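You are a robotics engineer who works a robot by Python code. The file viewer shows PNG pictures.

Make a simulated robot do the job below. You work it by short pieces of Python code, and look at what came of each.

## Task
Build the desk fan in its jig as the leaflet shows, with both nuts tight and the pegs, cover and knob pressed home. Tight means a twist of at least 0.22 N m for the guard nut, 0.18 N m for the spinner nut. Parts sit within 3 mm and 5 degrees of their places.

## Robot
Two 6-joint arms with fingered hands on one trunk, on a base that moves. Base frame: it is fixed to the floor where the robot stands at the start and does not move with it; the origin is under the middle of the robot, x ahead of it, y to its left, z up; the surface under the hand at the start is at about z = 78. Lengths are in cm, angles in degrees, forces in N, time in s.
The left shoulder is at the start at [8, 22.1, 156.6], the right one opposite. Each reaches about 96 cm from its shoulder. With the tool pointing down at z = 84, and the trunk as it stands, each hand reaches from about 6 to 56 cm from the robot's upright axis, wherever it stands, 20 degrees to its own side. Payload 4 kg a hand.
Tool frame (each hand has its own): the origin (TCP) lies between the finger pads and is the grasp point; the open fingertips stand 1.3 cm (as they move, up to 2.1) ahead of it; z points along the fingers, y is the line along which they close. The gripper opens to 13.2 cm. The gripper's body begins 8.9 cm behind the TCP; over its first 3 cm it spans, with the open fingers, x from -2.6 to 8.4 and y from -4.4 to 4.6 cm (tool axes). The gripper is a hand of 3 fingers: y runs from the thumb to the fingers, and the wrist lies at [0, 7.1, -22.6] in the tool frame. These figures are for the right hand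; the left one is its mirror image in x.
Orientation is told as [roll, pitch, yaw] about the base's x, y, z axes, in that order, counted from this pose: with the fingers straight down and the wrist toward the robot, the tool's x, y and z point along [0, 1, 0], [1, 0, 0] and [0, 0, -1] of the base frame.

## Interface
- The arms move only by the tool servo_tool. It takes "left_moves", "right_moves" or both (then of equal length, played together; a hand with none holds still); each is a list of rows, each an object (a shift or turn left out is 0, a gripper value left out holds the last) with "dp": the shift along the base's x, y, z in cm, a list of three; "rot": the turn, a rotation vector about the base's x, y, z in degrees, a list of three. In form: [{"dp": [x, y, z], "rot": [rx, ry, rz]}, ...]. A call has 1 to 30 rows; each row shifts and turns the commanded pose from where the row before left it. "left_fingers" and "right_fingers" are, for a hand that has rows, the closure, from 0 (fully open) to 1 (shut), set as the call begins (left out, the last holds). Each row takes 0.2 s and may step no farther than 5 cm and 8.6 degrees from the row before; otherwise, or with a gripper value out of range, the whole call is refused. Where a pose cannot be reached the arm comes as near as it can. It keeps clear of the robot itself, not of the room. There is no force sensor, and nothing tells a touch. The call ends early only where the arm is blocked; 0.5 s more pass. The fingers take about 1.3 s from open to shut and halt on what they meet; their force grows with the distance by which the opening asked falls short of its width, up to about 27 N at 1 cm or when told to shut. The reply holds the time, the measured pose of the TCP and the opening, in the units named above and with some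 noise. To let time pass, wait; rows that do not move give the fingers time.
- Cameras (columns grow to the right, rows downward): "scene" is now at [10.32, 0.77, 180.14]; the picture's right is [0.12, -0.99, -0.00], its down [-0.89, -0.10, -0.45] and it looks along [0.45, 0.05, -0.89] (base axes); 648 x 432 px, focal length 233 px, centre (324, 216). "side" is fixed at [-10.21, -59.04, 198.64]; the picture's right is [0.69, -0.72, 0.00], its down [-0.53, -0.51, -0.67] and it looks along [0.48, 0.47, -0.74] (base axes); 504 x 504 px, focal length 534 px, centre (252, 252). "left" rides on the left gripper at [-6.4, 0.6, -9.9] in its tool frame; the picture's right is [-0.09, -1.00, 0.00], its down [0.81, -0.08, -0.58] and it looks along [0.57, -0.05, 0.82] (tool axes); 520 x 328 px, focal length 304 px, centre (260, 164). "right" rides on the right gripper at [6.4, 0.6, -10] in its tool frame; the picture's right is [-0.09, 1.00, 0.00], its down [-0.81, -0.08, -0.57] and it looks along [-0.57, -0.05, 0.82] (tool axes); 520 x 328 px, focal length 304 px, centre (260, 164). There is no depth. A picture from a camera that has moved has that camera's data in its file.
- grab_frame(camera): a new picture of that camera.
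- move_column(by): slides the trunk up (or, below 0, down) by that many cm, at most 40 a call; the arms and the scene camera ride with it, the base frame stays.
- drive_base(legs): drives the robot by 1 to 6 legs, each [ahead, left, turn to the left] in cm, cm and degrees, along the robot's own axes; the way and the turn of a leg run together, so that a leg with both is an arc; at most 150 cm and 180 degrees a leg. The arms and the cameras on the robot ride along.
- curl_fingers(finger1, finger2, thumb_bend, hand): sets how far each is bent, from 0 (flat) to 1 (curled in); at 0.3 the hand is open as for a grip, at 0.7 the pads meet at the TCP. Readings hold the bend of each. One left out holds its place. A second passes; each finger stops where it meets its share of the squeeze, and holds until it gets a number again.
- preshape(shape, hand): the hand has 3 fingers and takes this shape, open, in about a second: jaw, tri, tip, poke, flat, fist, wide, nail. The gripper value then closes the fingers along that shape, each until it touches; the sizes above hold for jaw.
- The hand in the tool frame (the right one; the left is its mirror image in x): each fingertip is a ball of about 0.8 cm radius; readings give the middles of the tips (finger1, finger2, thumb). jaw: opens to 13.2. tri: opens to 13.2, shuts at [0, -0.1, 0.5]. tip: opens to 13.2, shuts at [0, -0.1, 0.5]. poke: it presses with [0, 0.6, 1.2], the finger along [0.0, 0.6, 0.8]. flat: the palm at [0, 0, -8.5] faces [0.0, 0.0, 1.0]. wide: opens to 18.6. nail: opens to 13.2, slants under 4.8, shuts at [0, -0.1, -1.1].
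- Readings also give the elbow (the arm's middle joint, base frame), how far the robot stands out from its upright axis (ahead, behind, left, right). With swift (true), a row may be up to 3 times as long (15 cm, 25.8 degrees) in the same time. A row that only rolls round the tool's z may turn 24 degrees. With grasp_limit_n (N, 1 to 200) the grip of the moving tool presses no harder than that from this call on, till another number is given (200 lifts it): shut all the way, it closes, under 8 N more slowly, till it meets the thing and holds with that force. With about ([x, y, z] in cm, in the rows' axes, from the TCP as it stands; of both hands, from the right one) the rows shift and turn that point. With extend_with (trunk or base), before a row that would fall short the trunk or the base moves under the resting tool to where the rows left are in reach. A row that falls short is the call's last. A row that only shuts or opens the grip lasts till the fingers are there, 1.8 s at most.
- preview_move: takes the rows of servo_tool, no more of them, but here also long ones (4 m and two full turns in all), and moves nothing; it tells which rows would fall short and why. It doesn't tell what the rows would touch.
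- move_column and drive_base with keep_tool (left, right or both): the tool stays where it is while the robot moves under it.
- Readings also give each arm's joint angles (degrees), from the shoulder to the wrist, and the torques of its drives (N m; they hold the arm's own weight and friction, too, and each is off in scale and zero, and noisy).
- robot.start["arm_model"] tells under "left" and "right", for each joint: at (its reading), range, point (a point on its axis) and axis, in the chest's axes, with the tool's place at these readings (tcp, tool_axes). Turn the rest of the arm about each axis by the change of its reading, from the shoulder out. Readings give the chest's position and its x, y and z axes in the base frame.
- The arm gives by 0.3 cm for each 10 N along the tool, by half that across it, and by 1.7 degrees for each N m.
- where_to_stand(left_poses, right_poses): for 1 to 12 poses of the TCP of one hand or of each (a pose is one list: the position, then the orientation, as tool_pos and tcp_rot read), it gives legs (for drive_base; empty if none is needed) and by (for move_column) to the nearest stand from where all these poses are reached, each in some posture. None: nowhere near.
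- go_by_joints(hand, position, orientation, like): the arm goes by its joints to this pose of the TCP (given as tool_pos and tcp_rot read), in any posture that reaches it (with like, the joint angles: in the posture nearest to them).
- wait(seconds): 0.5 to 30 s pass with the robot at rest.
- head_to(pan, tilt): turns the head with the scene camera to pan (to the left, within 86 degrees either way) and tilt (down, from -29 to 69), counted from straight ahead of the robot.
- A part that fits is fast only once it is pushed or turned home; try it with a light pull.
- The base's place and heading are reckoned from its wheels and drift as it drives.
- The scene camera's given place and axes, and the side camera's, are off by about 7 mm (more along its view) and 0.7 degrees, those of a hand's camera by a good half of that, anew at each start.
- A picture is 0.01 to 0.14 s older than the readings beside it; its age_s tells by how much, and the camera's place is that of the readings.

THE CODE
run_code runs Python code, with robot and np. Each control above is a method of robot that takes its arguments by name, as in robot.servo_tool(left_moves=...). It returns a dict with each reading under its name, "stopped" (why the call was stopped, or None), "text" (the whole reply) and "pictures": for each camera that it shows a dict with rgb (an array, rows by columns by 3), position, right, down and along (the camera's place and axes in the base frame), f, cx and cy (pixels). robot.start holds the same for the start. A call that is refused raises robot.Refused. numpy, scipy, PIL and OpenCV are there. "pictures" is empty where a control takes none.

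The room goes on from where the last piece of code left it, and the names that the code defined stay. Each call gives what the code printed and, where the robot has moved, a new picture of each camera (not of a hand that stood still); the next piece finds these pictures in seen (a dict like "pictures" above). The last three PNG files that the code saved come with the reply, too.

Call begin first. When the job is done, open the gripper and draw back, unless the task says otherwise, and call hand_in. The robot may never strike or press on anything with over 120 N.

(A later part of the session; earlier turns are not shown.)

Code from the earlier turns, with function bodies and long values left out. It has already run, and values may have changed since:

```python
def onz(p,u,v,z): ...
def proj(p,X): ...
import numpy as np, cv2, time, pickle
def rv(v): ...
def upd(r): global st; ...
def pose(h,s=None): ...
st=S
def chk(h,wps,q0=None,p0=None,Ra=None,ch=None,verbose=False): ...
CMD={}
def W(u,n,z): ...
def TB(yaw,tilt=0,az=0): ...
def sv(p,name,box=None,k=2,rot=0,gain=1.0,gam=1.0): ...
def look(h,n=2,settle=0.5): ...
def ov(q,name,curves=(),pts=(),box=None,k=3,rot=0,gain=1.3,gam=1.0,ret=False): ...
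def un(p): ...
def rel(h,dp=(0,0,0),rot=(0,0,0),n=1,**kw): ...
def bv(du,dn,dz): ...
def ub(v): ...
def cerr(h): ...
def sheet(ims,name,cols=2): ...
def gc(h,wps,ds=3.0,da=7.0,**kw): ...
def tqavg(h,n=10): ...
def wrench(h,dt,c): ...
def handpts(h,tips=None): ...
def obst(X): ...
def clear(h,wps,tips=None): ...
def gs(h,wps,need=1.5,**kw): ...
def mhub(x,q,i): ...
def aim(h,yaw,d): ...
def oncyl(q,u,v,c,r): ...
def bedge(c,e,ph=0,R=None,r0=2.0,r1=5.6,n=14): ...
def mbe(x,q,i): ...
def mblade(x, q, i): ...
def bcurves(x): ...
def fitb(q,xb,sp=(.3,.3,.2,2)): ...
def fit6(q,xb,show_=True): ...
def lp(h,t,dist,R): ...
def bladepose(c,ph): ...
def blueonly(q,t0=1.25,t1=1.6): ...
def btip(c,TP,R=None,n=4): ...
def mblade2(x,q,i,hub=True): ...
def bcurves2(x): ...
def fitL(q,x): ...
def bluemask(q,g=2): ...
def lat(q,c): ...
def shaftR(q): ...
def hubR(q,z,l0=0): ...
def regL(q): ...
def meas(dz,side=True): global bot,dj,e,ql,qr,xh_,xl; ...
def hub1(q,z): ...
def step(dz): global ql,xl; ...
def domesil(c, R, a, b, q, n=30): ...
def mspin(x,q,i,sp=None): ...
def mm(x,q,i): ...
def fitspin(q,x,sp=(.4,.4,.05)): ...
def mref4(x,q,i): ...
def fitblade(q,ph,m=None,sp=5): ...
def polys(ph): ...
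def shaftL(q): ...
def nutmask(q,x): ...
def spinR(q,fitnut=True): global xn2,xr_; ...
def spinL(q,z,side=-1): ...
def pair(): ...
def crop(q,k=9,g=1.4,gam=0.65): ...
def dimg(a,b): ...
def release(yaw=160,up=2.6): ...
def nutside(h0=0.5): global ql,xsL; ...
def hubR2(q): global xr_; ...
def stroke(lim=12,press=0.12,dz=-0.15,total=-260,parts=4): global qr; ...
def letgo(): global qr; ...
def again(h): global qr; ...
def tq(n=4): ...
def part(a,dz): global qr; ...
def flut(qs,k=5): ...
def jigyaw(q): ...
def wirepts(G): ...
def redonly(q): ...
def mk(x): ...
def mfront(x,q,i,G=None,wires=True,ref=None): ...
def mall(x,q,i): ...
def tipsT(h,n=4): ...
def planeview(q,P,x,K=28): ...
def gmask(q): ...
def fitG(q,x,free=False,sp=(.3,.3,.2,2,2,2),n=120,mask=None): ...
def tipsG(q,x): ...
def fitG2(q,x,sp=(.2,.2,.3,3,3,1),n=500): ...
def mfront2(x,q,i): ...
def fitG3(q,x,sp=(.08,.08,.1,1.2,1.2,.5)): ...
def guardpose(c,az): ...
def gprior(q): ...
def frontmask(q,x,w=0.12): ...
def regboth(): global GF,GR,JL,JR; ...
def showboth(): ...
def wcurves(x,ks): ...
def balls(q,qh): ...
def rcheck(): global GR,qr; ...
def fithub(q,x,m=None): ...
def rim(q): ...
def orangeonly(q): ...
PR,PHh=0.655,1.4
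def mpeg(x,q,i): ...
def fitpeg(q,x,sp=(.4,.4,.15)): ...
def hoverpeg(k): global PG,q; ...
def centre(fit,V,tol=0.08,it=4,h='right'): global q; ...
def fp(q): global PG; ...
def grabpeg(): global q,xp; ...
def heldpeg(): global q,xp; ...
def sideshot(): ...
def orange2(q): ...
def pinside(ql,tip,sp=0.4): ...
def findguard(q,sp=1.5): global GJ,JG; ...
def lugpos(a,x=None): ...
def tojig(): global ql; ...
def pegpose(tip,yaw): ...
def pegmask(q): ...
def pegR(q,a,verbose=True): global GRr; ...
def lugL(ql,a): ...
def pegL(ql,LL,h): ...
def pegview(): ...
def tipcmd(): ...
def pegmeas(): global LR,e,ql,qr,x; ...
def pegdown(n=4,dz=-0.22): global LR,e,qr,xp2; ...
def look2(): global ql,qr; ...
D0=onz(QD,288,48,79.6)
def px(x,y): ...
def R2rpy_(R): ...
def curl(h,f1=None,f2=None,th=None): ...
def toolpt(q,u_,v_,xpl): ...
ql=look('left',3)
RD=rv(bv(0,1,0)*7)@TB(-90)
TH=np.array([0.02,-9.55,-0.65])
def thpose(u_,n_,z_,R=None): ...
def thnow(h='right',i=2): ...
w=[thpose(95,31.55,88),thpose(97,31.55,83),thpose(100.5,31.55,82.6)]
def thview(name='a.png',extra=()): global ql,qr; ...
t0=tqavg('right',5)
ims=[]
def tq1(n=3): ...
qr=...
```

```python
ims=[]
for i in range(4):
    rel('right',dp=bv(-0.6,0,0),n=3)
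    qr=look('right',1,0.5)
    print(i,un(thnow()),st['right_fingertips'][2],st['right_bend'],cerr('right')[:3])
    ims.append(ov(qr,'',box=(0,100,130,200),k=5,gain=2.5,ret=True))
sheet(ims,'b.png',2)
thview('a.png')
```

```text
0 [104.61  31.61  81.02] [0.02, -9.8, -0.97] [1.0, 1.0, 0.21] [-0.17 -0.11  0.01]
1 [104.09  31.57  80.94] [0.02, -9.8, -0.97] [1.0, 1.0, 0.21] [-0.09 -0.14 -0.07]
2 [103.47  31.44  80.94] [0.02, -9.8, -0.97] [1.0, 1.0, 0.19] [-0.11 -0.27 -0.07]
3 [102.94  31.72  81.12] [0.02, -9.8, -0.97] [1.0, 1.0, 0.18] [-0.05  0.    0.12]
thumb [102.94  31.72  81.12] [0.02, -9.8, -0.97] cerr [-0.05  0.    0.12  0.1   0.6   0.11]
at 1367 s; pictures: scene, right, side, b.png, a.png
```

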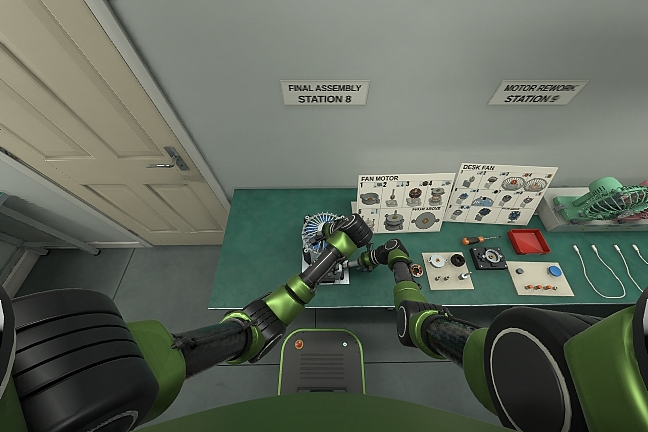

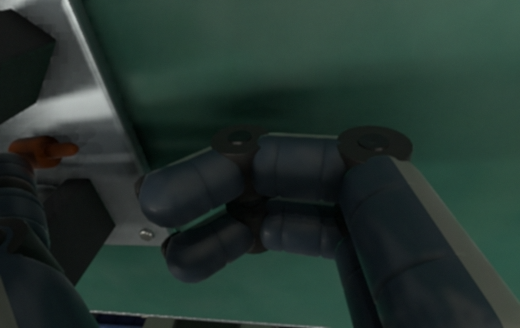

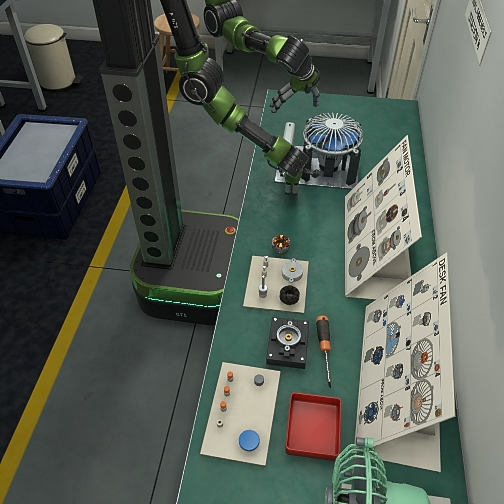

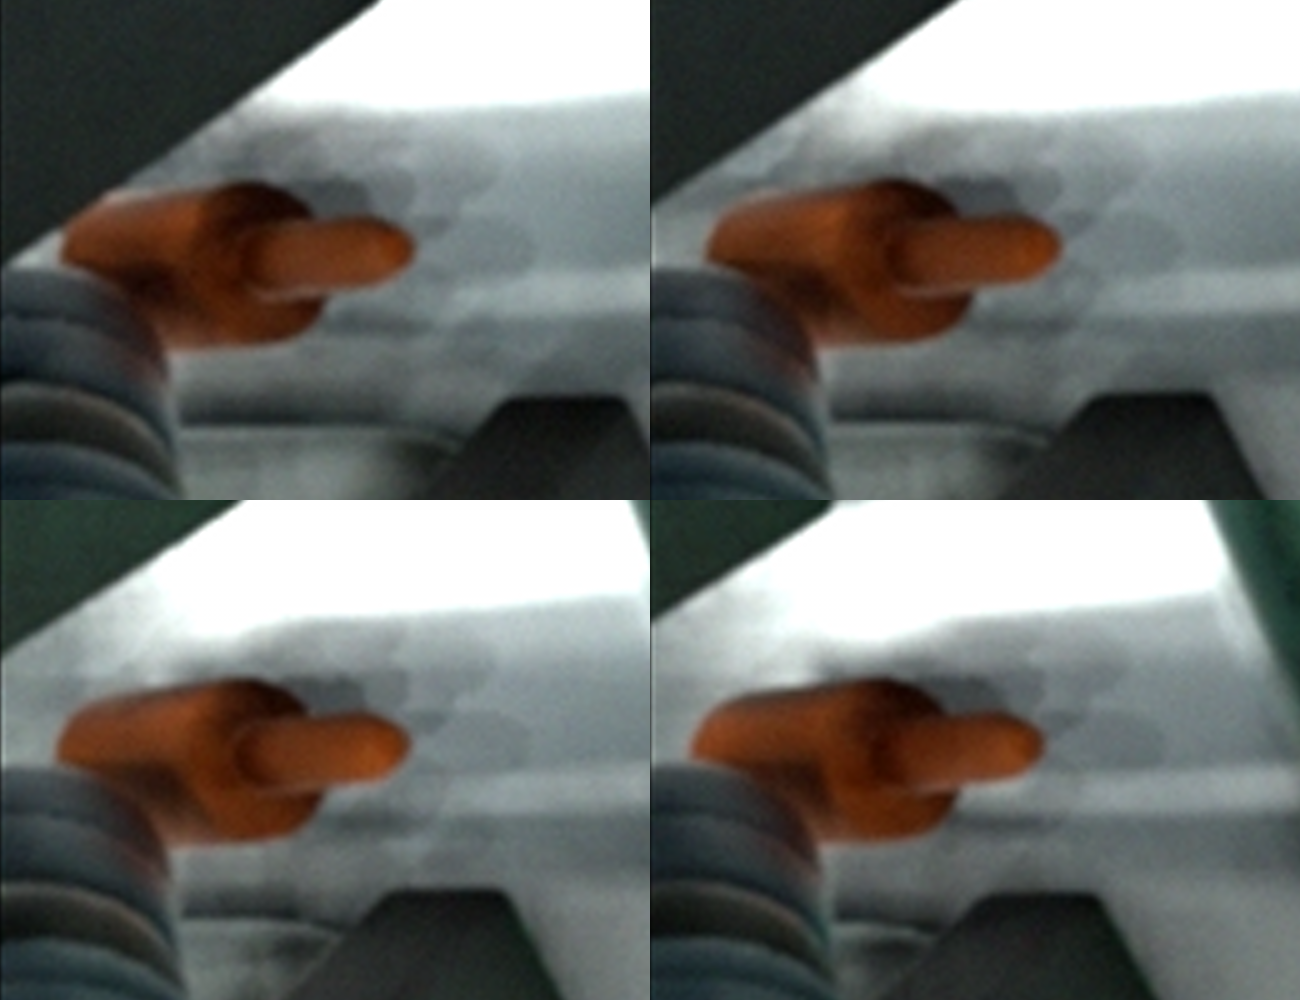

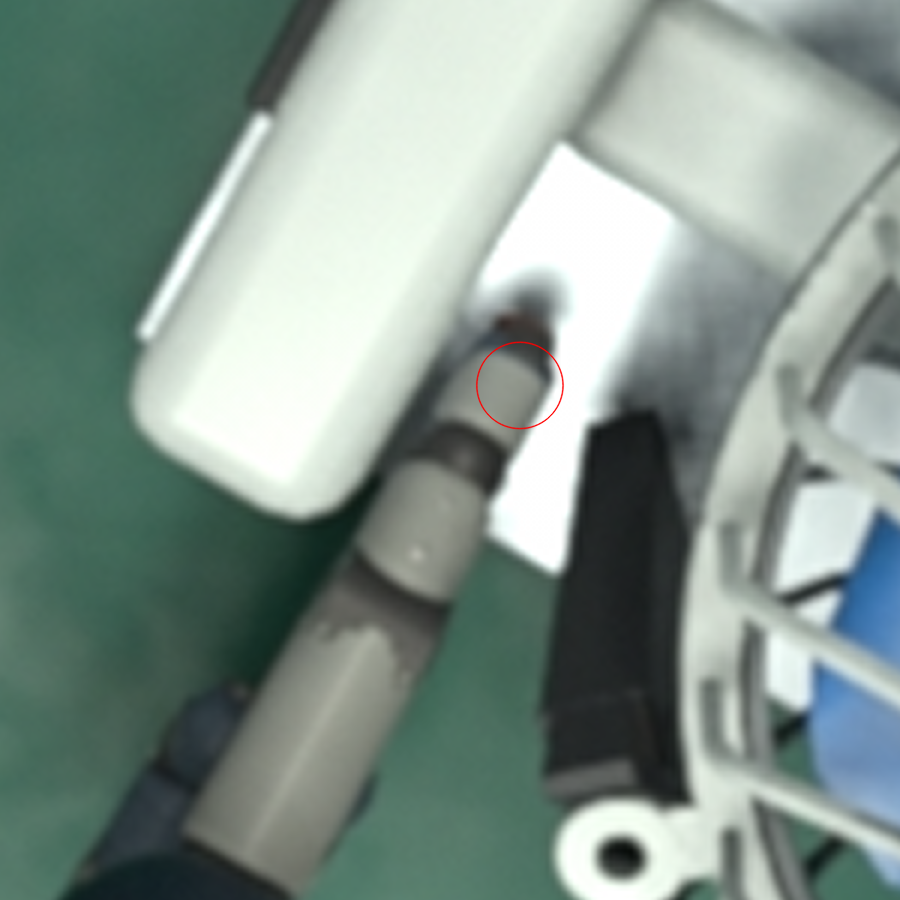

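```python
ims=[]
for i in range(4):
    rel('right',dp=bv(-0.8,0,-0.01),n=4)
    qr=look('right',1,0.5)
    print(i,un(thnow()),st['right_fingertips'][2],st['right_bend'],cerr('right')[:3])
    ims.append(ov(qr,'',box=(0,100,130,200),k=5,gain=2.5,ret=True))
sheet(ims,'b.png',2)
thview('a.png')
```

```text
0 [102.06  31.52  81.28] [-0.08, -9.76, -1.23] [1.0, 1.0, 0.17] [-0.04 -0.1   0.01]
1 [101.07  31.72  80.95] [-0.03, -9.72, -0.96] [1.0, 1.0, 0.19] [-0.25  0.05  0.03]
2 [100.44  31.53  81.03] [-0.03, -9.72, -0.96] [1.0, 1.0, 0.19] [-0.08 -0.13  0.12]
3 [99.76 31.58 80.8 ] [-0.03, -9.72, -0.96] [1.0, 1.0, 0.19] [ 0.04 -0.09 -0.1 ]
thumb [99.76 31.57 80.79] [-0.03, -9.72, -0.96] cerr [ 0.05 -0.1  -0.11  0.2   0.4   0.13]
at 1374 s; pictures: scene, right, side, b.png, a.png
```

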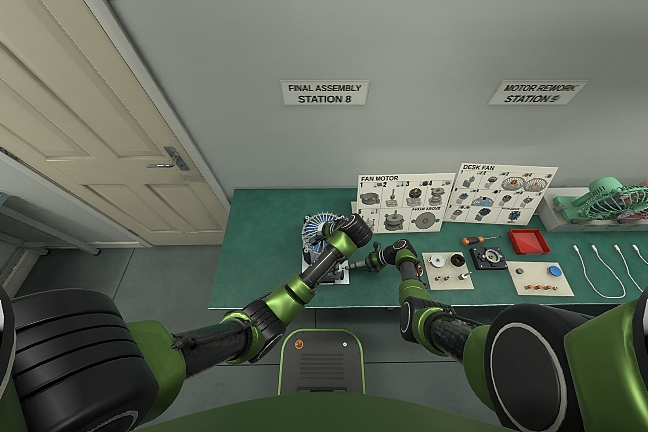

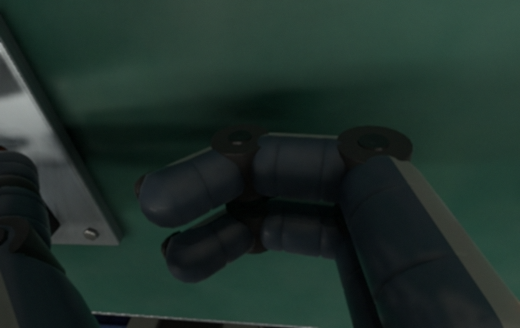

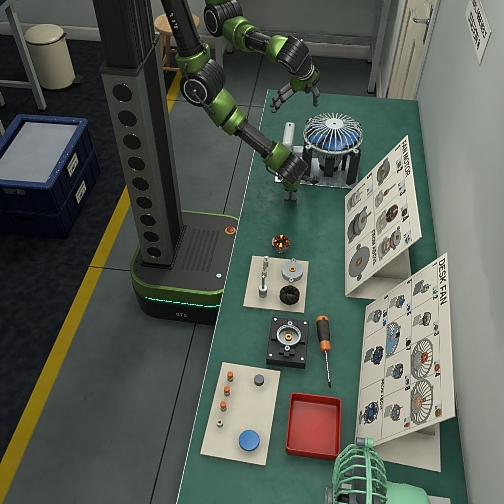

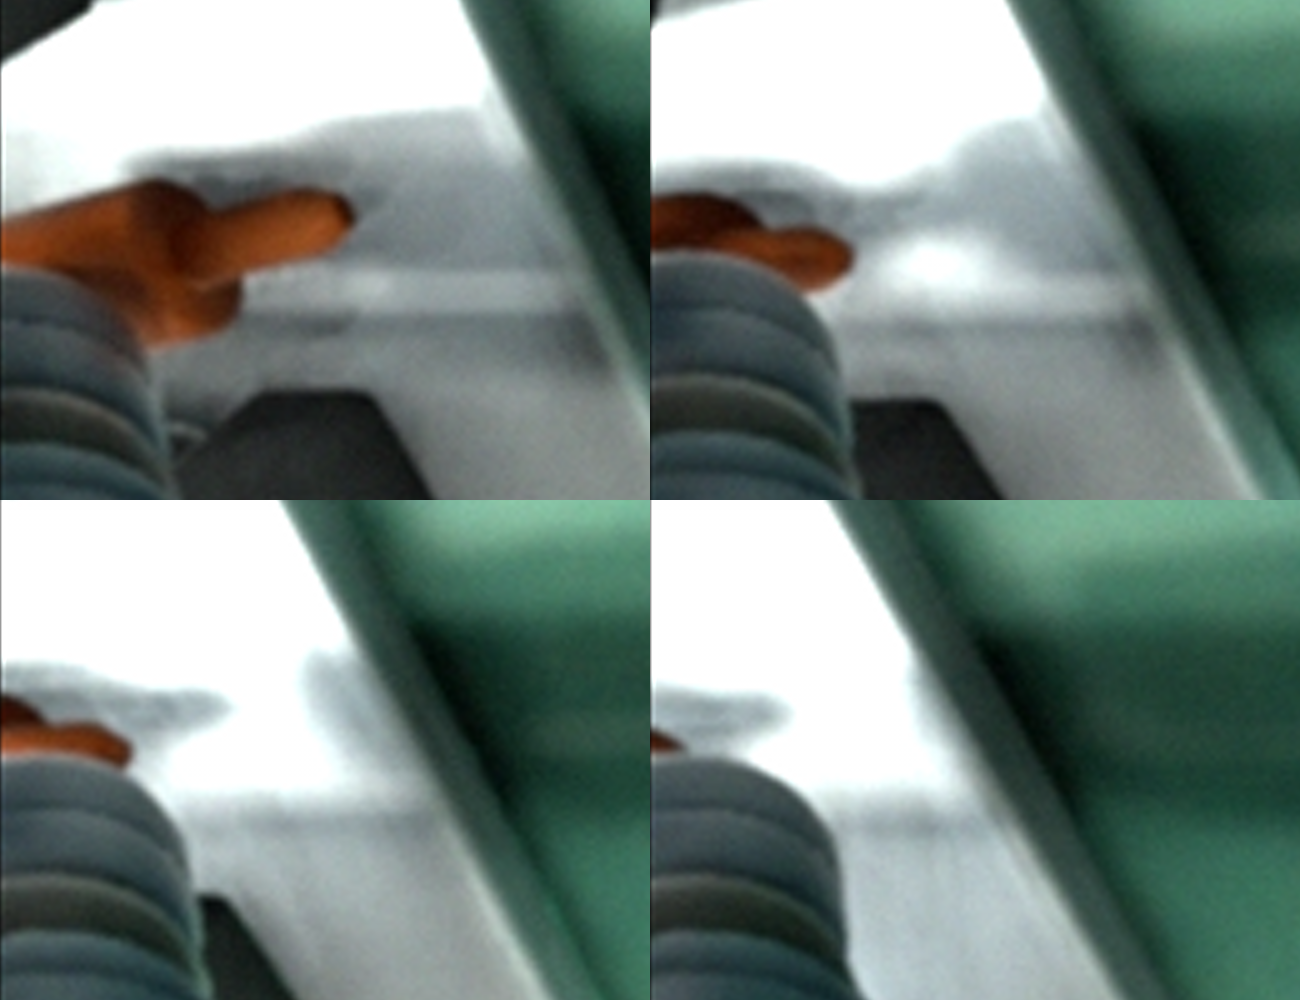

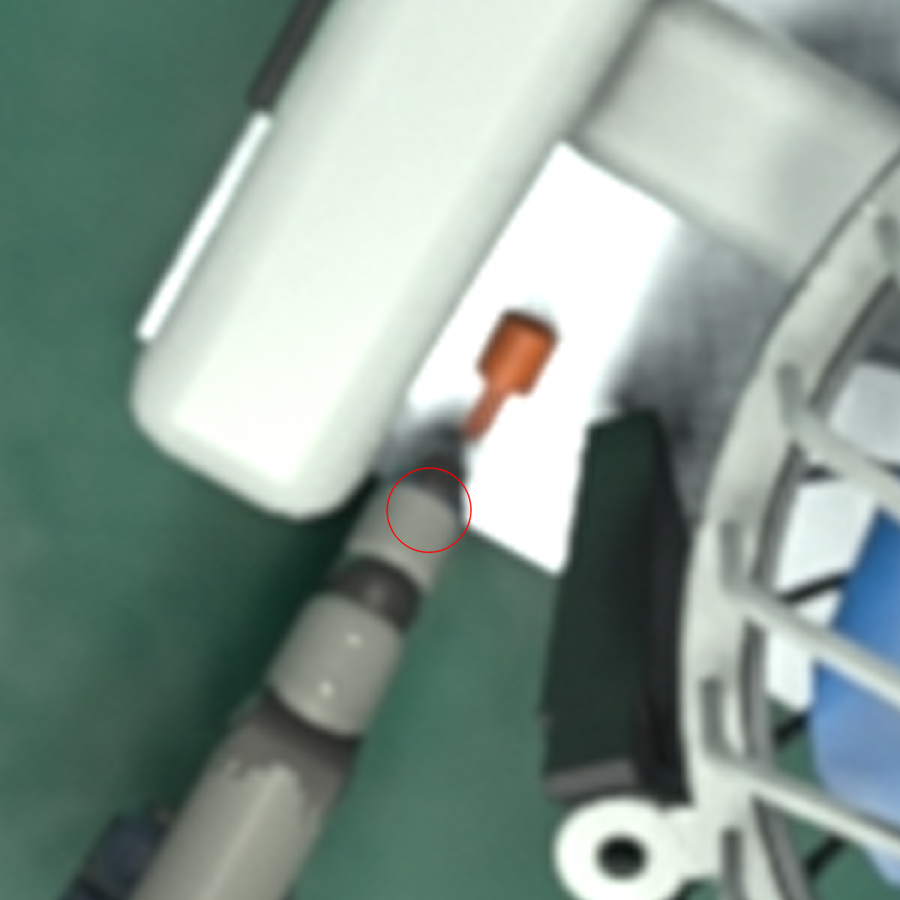

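```python
def omask(q):
    a=np.asarray(q['rgb']).astype(float)
    return (a[...,0]>1.45*a[...,1])&(a[...,0]>1.8*a[...,2])&(a[...,0]>45)
def lying(q,near,zc,rad=4):
    m=omask(q); vv,uu=np.nonzero(m)
    P_=np.array([onz(q,a,b,zc) for a,b in zip(uu,vv)])
    P_=P_[np.linalg.norm(P_[:,:2]-near[:2],axis=1)<rad]
    c=P_.mean(0); U_,S_,V_=np.linalg.svd(P_[:,:2]-c[:2],full_matrices=False); a=np.r_[V_[0],0]
    s=(P_-c)@a
    if (s**3).mean()<0: a=-a; s=-s
    rear=c+a*np.percentile(s,0.7); tip=c+a*np.percentile(s,99.7)
    return rear,tip,a
rear,tip,a=lying(ql,D0,79.53); print(un(rear),un(tip),ub(a))
def thto(u_,n_,z_,ds=0.8,it=1):
    T_=W(u_,n_,z_)
    p,R=CMD['right']; TH_=np.array(st['right_fingertips'][2])
    d=T_-(p+R@TH_)
    rel('right',dp=d,n=max(1,int(np.ceil(np.linalg.norm(d)/ds))))
ru,rn,_=un(rear)
thto(99.8,31.75,82.0); thto(ru+0.45,rn+0.3,81.9)
thto(ru+0.45,rn+0.3,81.0,ds=0.3)
thview('a.png'); sv(qr,'b.png',box=(0,100,130,200),k=6,gain=2.5)
```

```text
[103.6   31.41  79.53] [101.23  31.55  79.53] [-1.    0.06  0.  ]
thumb [103.78  31.62  80.87] [0.09, -9.66, -0.97] cerr [-0.19 -0.19 -0.23  0.1   0.6   0.11]
at 1379 s; pictures: scene, right, side, a.png, b.png
```

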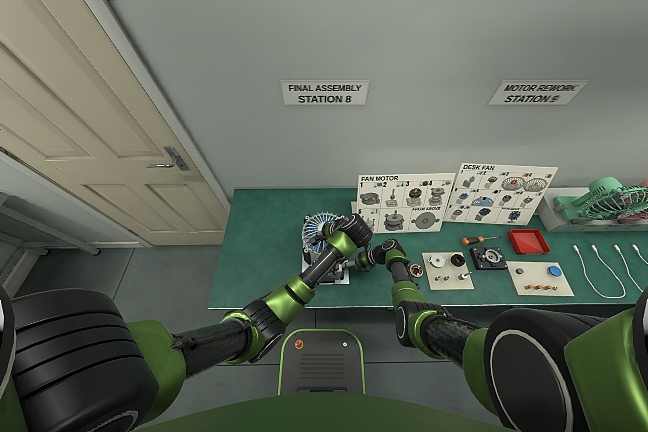

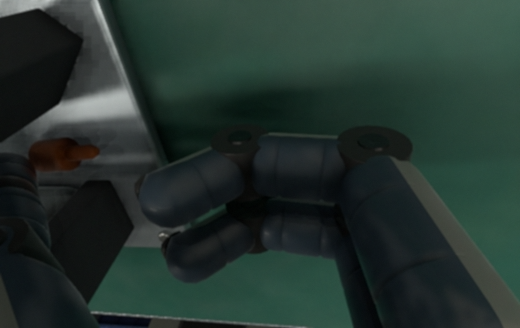

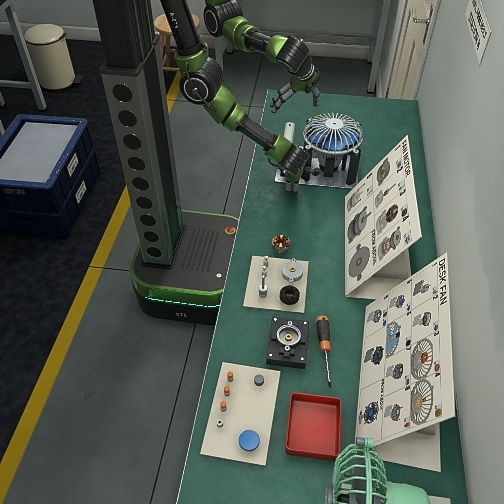

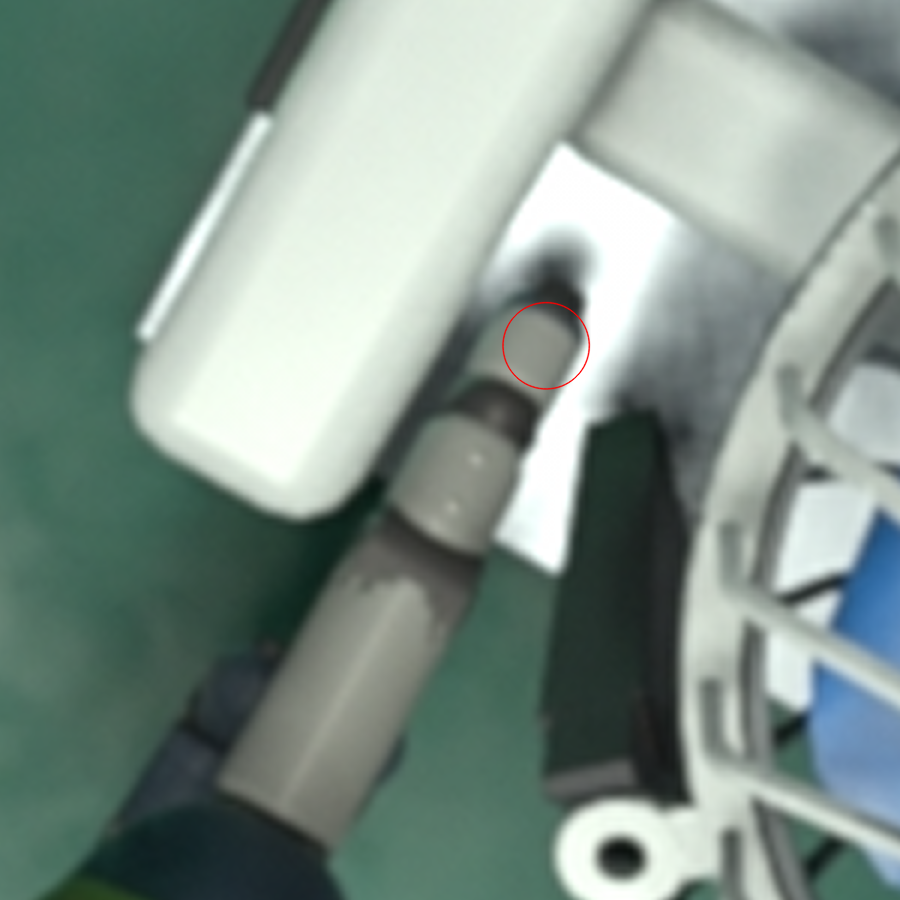

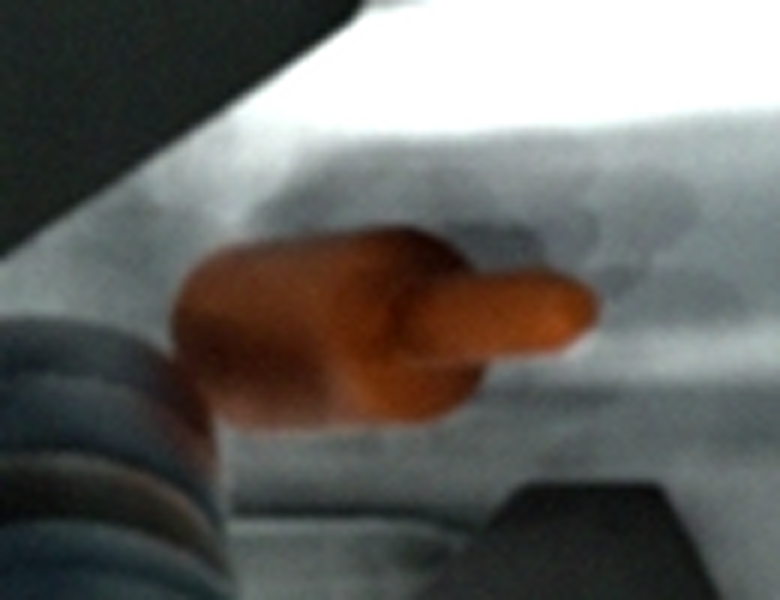

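```python
rel('right',dp=bv(0.05,0,-0.22),n=1)
ims=[]
for i in range(4):
    rel('right',dp=bv(-0.6,0,-0.01),n=4)
    qr=look('right',1,0.5)
    print(i,un(thnow()),st['right_fingertips'][2],st['right_bend'],cerr('right')[:3])
    ims.append(ov(qr,'',box=(0,100,130,200),k=5,gain=2.5,ret=True))
sheet(ims,'b.png',2)
thview('a.png')
```

```text
0 [103.55  31.55  80.86] [0.06, -9.84, -0.93] [1.0, 1.0, 0.18] [-0.05 -0.23 -0.01]
1 [103.13  31.75  80.77] [0.06, -9.84, -0.93] [1.0, 1.0, 0.18] [ 0.13 -0.03 -0.07]
2 [102.38  31.65  80.91] [0.06, -9.84, -0.93] [1.0, 1.0, 0.18] [-0.02 -0.13  0.08]
3 [101.71  31.66  80.92] [0.06, -9.84, -0.93] [1.0, 1.0, 0.18] [-0.1  -0.12  0.11]
thumb [101.71  31.66  80.92] [0.06, -9.84, -0.93] cerr [-0.1  -0.12  0.11  0.1   0.5   0.11]
at 1387 s; pictures: scene, right, side, b.png, a.png
```

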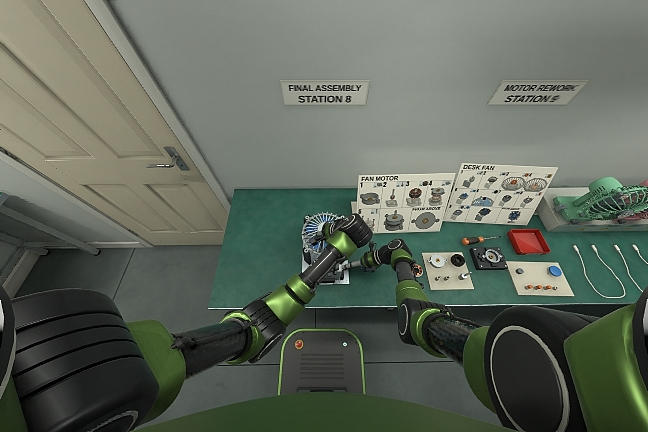

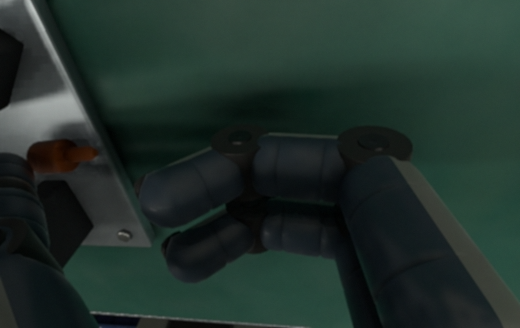

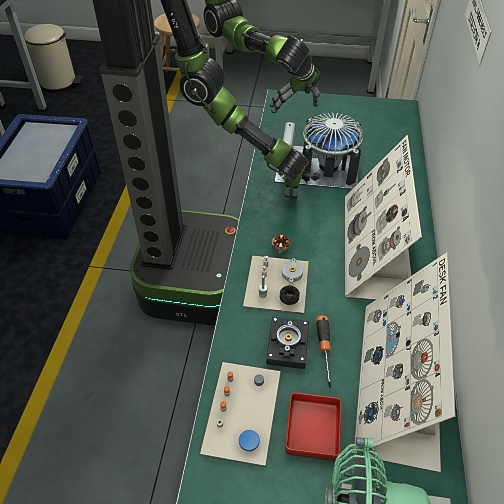

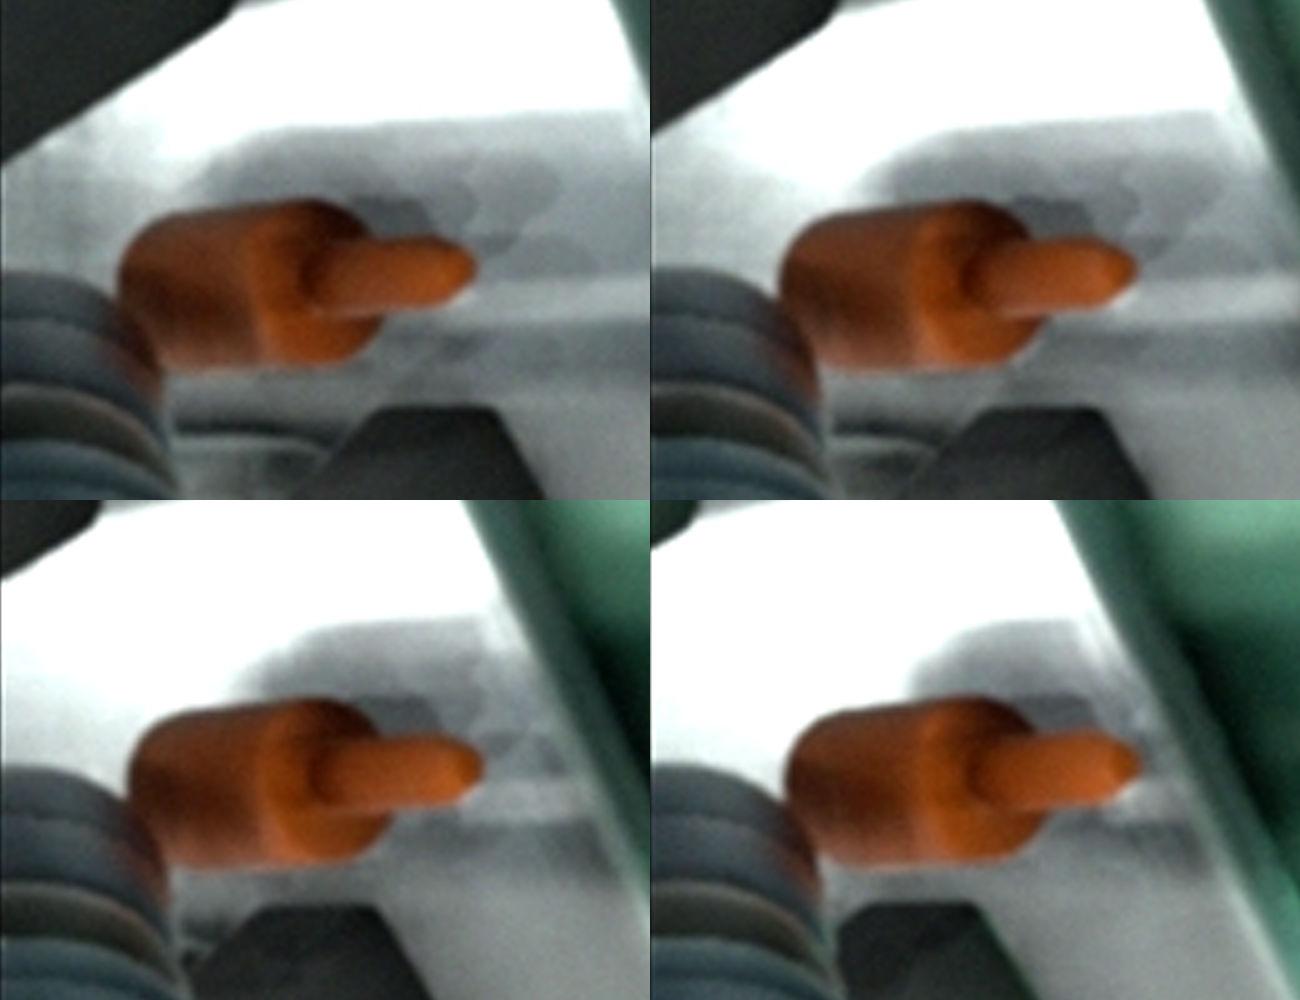

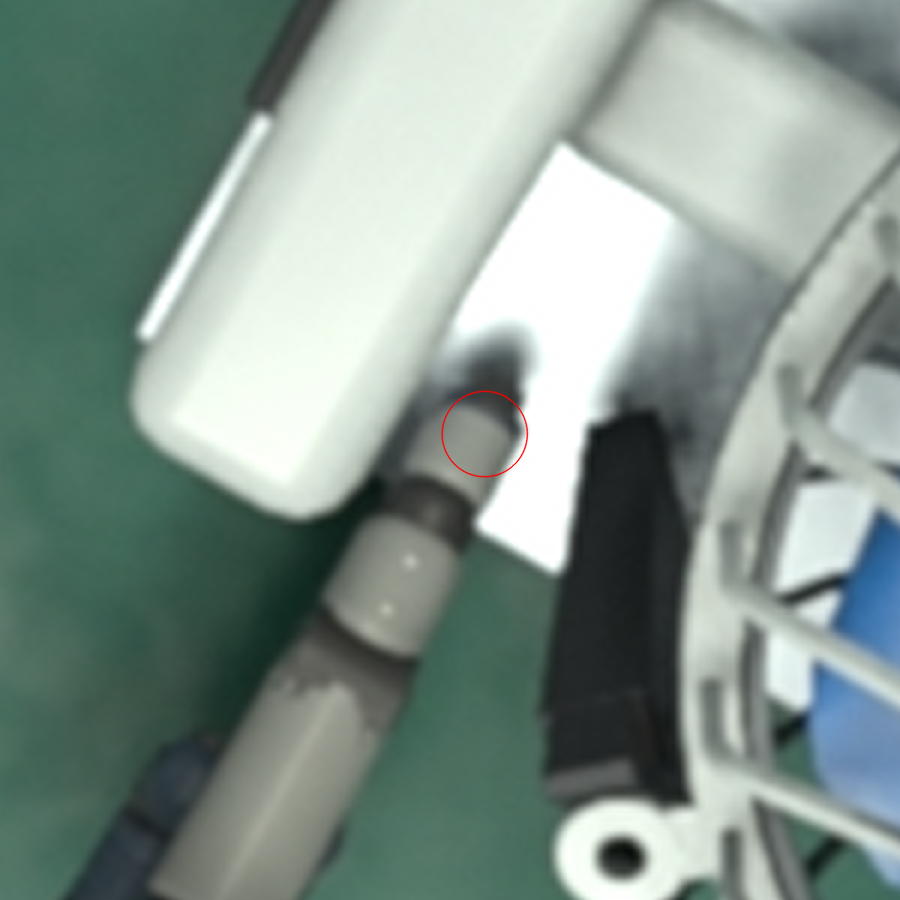

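```python
ims=[]
for i in range(4):
    rel('right',dp=bv(-0.55,0,-0.02),n=5)
    qr=look('right',1,0.5)
    print(i,un(thnow()),st['right_fingertips'][2],st['right_bend'],cerr('right')[:3])
    ims.append(ov(qr,'',box=(0,90,156,210),k=4,gain=2.5,ret=True))
sheet(ims,'b.png',2)
thview('a.png')
```

```text
0 [101.23  31.72  80.86] [0.06, -9.84, -0.93] [1.0, 1.0, 0.18] [-0.03 -0.06  0.06]
1 [100.74  31.69  80.82] [0.06, -9.84, -0.93] [1.0, 1.0, 0.18] [ 0.03 -0.09  0.05]
2 [99.97 31.79 80.8 ] [0.06, -9.84, -0.93] [1.0, 1.0, 0.18] [-0.18  0.01  0.05]
3 [99.63 31.61 80.98] [0.0, -9.99, -0.93] [1.0, 1.0, 0.18] [-0.11 -0.11  0.17]
thumb [99.64 31.61 80.97] [0.0, -9.99, -0.93] cerr [-0.1  -0.11  0.16  0.1   0.9   0.11]
at 1396 s; pictures: scene, right, side, b.png, a.png
```

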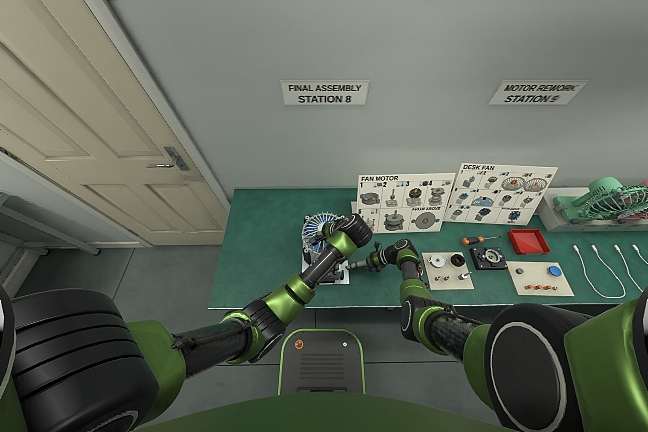

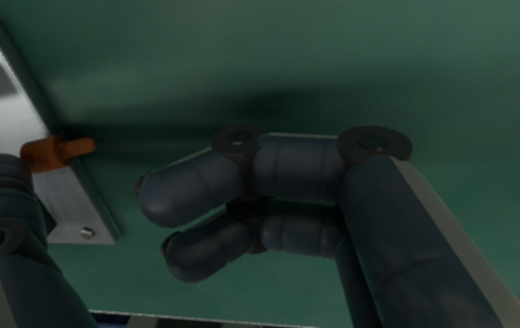

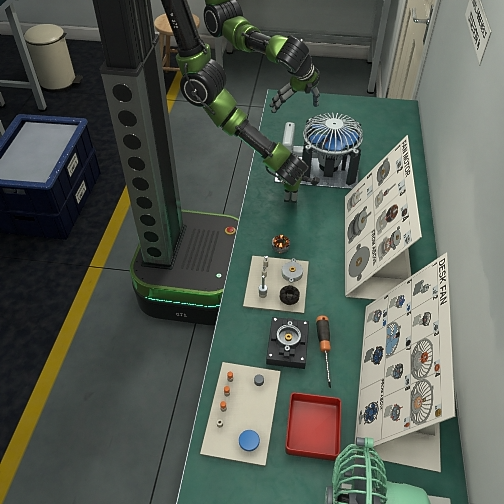

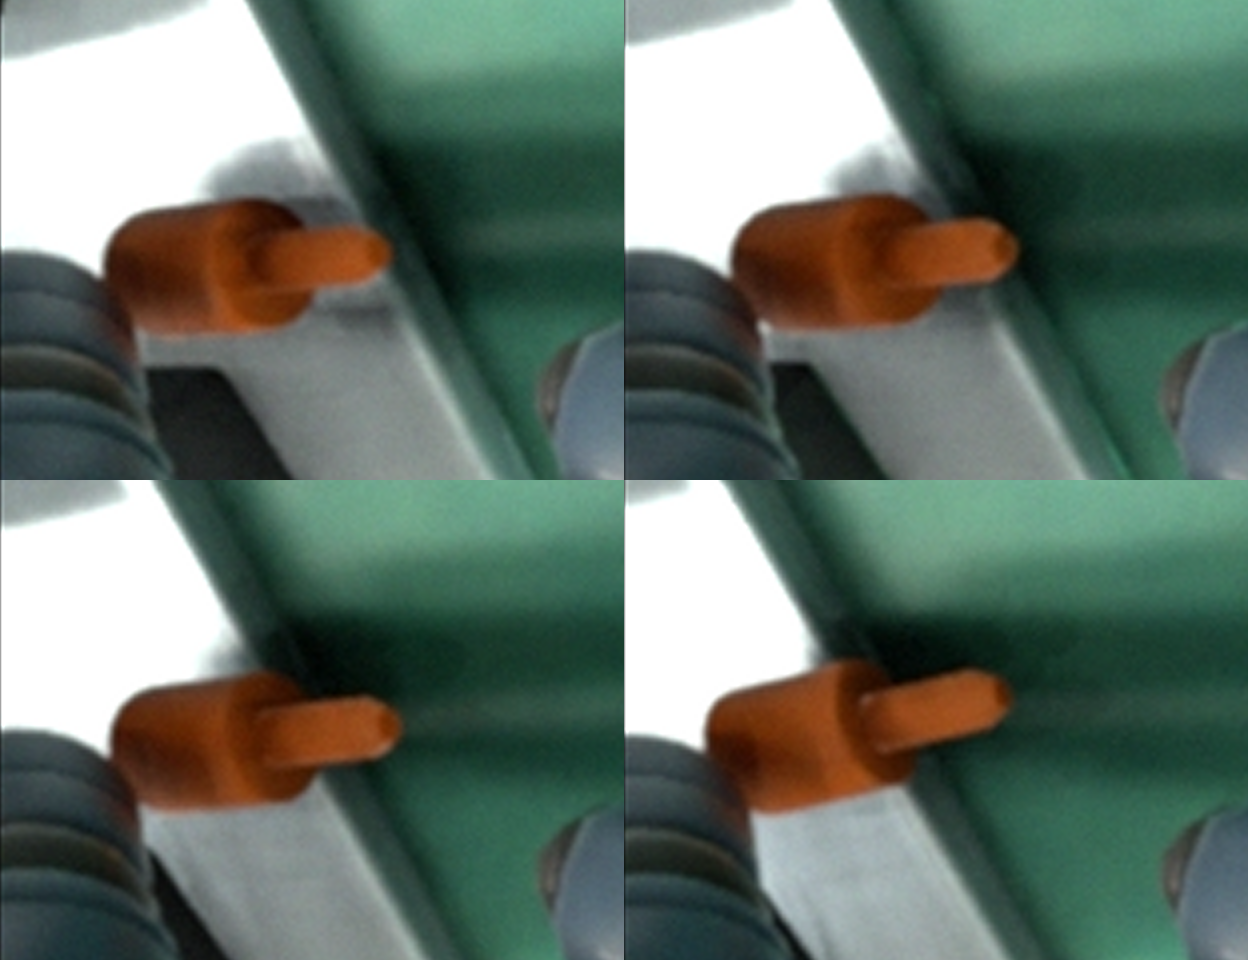

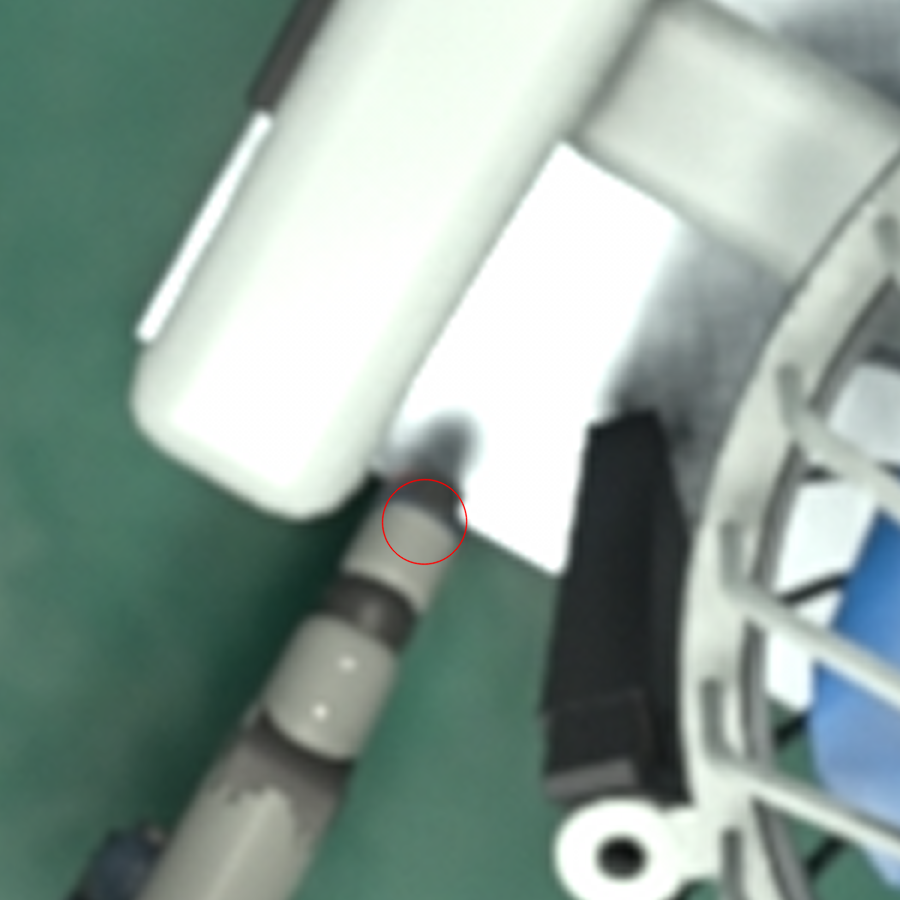

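```python
ims=[]
for i in range(4):
    rel('right',dp=bv(-0.08,0,0.2),n=4)
    qr=look('right',1,0.5)
    print(i,un(thnow()),st['right_fingertips'][2],st['right_bend'],cerr('right')[:3])
    ims.append(ov(qr,'',box=(0,90,156,210),k=4,gain=2.5,ret=True))
sheet(ims,'b.png',2)
```

```text
0 [99.3  31.63 81.15] [0.01, -9.82, -0.99] [1.0, 1.0, 0.18] [-0.19 -0.1   0.12]
1 [99.14 31.64 81.24] [-0.03, -9.69, -0.97] [1.0, 1.0, 0.19] [-0.15 -0.05  0.11]
2 [99.06 31.73 81.32] [-0.03, -9.69, -0.97] [1.0, 1.0, 0.19] [-0.16  0.04  0.01]
3 [98.96 31.58 81.47] [-0.03, -9.69, -0.97] [1.0, 1.0, 0.19] [-0.18 -0.11 -0.04]
at 1402 s; pictures: scene, right, side, b.png
```

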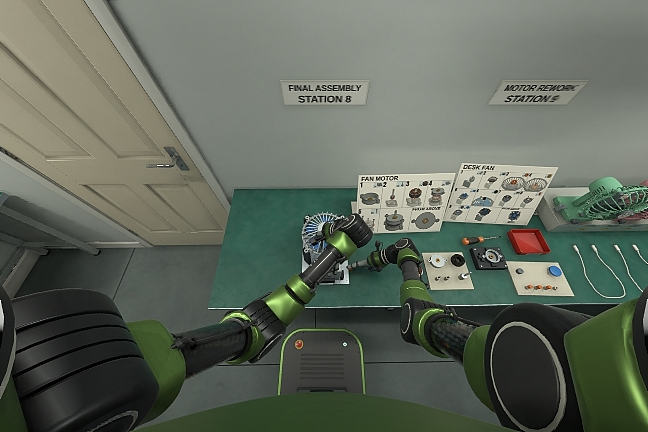

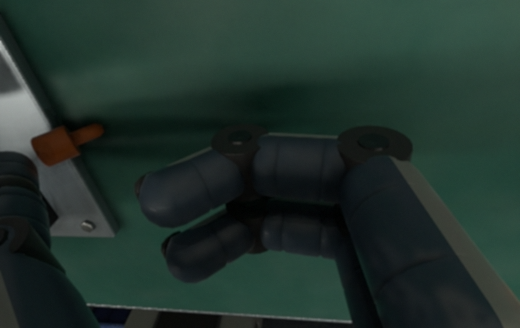

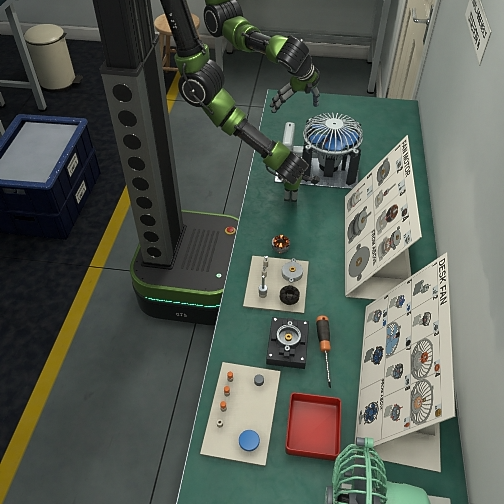

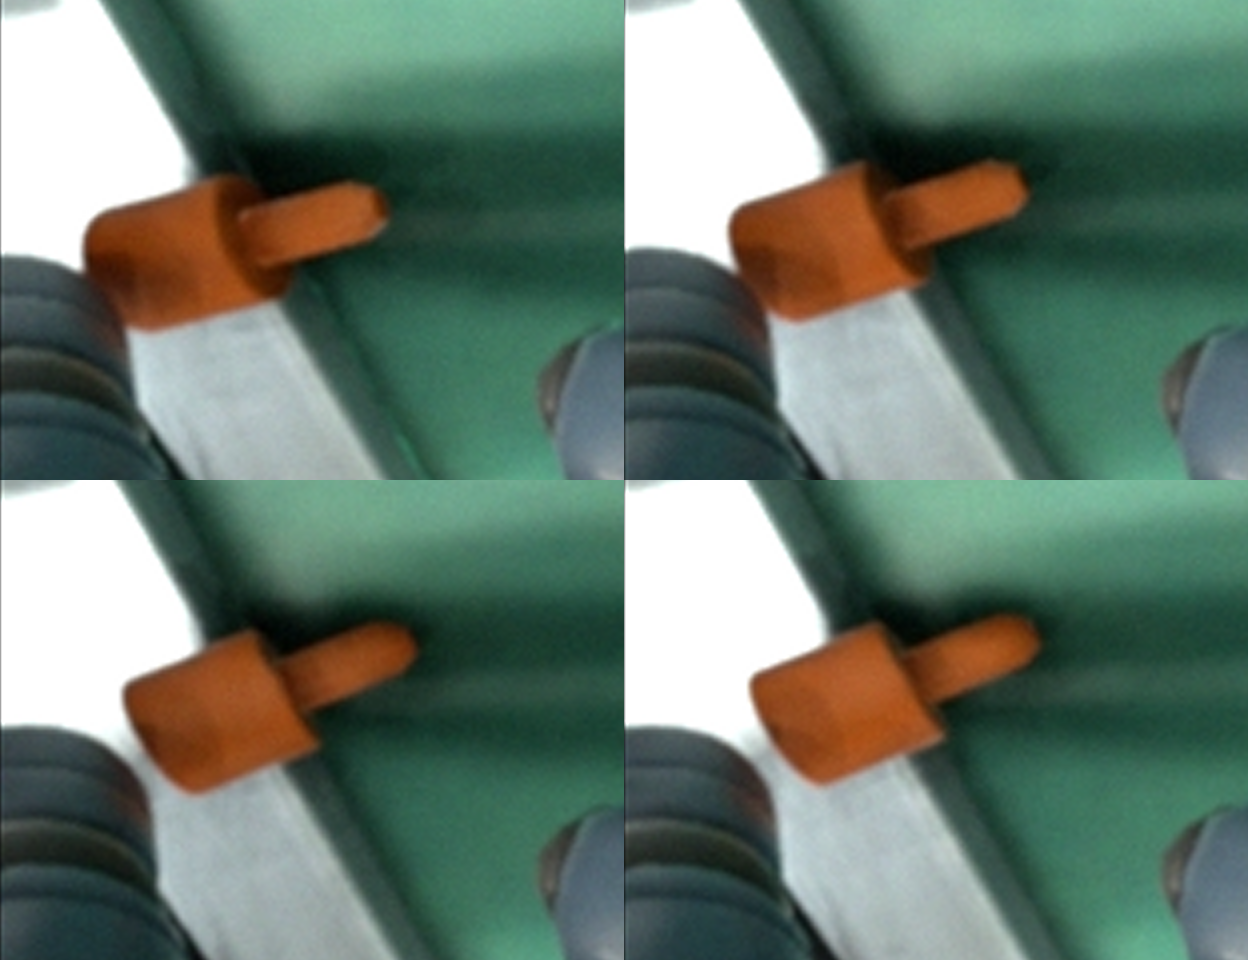

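```python
rel('right',dp=bv(0,0,2.5),n=4)
curl('right',th=0.32)
for i in range(2): upd(robot.wait(seconds=1.0))
print(st['right_fingertips'],st['right_bend'])
TH=np.array(st['right_fingertips'][2]); RD=TB(-90)
gc('right',[thpose(99.0,31.7,83.5)],ds=0.8,da=2)
qr=look('right',3); ql=look('left',2)
print(un(thnow()))
def mpeg3(x,q,i=None):
    # x: head centre (3), azimuth (bench frame, deg) and dip of the head->pin axis
    a=bv(np.cos(np.radians(x[3]))*np.cos(np.radians(x[4])),np.sin(np.radians(x[3]))*np.cos(np.radians(x[4])),-np.sin(np.radians(x[4])))
    return x[:3],a
def pegsil(c,a,q):
    # points on head and pin surfaces
    b=np.cross(a,[0.3,0.2,1.]); b/=np.linalg.norm(b); d=np.cross(a,b)
    t=np.linspace(0,2*np.pi,33)[:,None]; ring=np.cos(t)*b+np.sin(t)*d
    head=np.r_[c-0.7*a+PR*ring,c+0.7*a+PR*ring]
    pin=np.r_[c+0.7*a+0.26*ring,c+1.78*a+0.26*ring,c+2.0*a+0.12*ring]
    return head,pin
import cv2
def rendpeg(c,a,q,box,k=4):
    im=np.zeros(((box[3]-box[1])*k,(box[2]-box[0])*k),np.uint8)
    for P_ in pegsil(c,a,q):
        uv=(np.asarray(proj(q,P_))-box[:2]+0.5)*k-0.5
        hull=cv2.convexHull(np.round(uv*16).astype(np.int32))
        cv2.fillConvexPoly(im,hull,255,cv2.LINE_AA,4)
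    return im/255.
def oranged(q):
    a=np.asarray(q['rgb']).astype(float)
    return (a[...,0]-0.5*(a[...,1]+a[...,2]))/(a.sum(-1)+15)
sv(np.clip(oranged(qr)*500,0,255)[...,None].repeat(3,2),'a.png',k=2)
print(np.asarray(proj(qr,np.array([W(98.3,31.6,79.25),W(96.7,31.6,78.2)]))))
```

```text
curl [[1.18, -2.23, -4.27], [-1.2, -2.16, -4.3], [0.05, -7.49, 0.32]] [1.0, 1.0, 0.32]
[[1.18, -2.23, -4.27], [-1.2, -2.16, -4.3], [0.05, -7.2, 0.4]] [1.0, 1.0, 0.32]
[98.95 31.67 83.39]
[[135.58 104.98]
 [170.31  94.42]]
at 1409 s; pictures: scene, right, side, a.png
```

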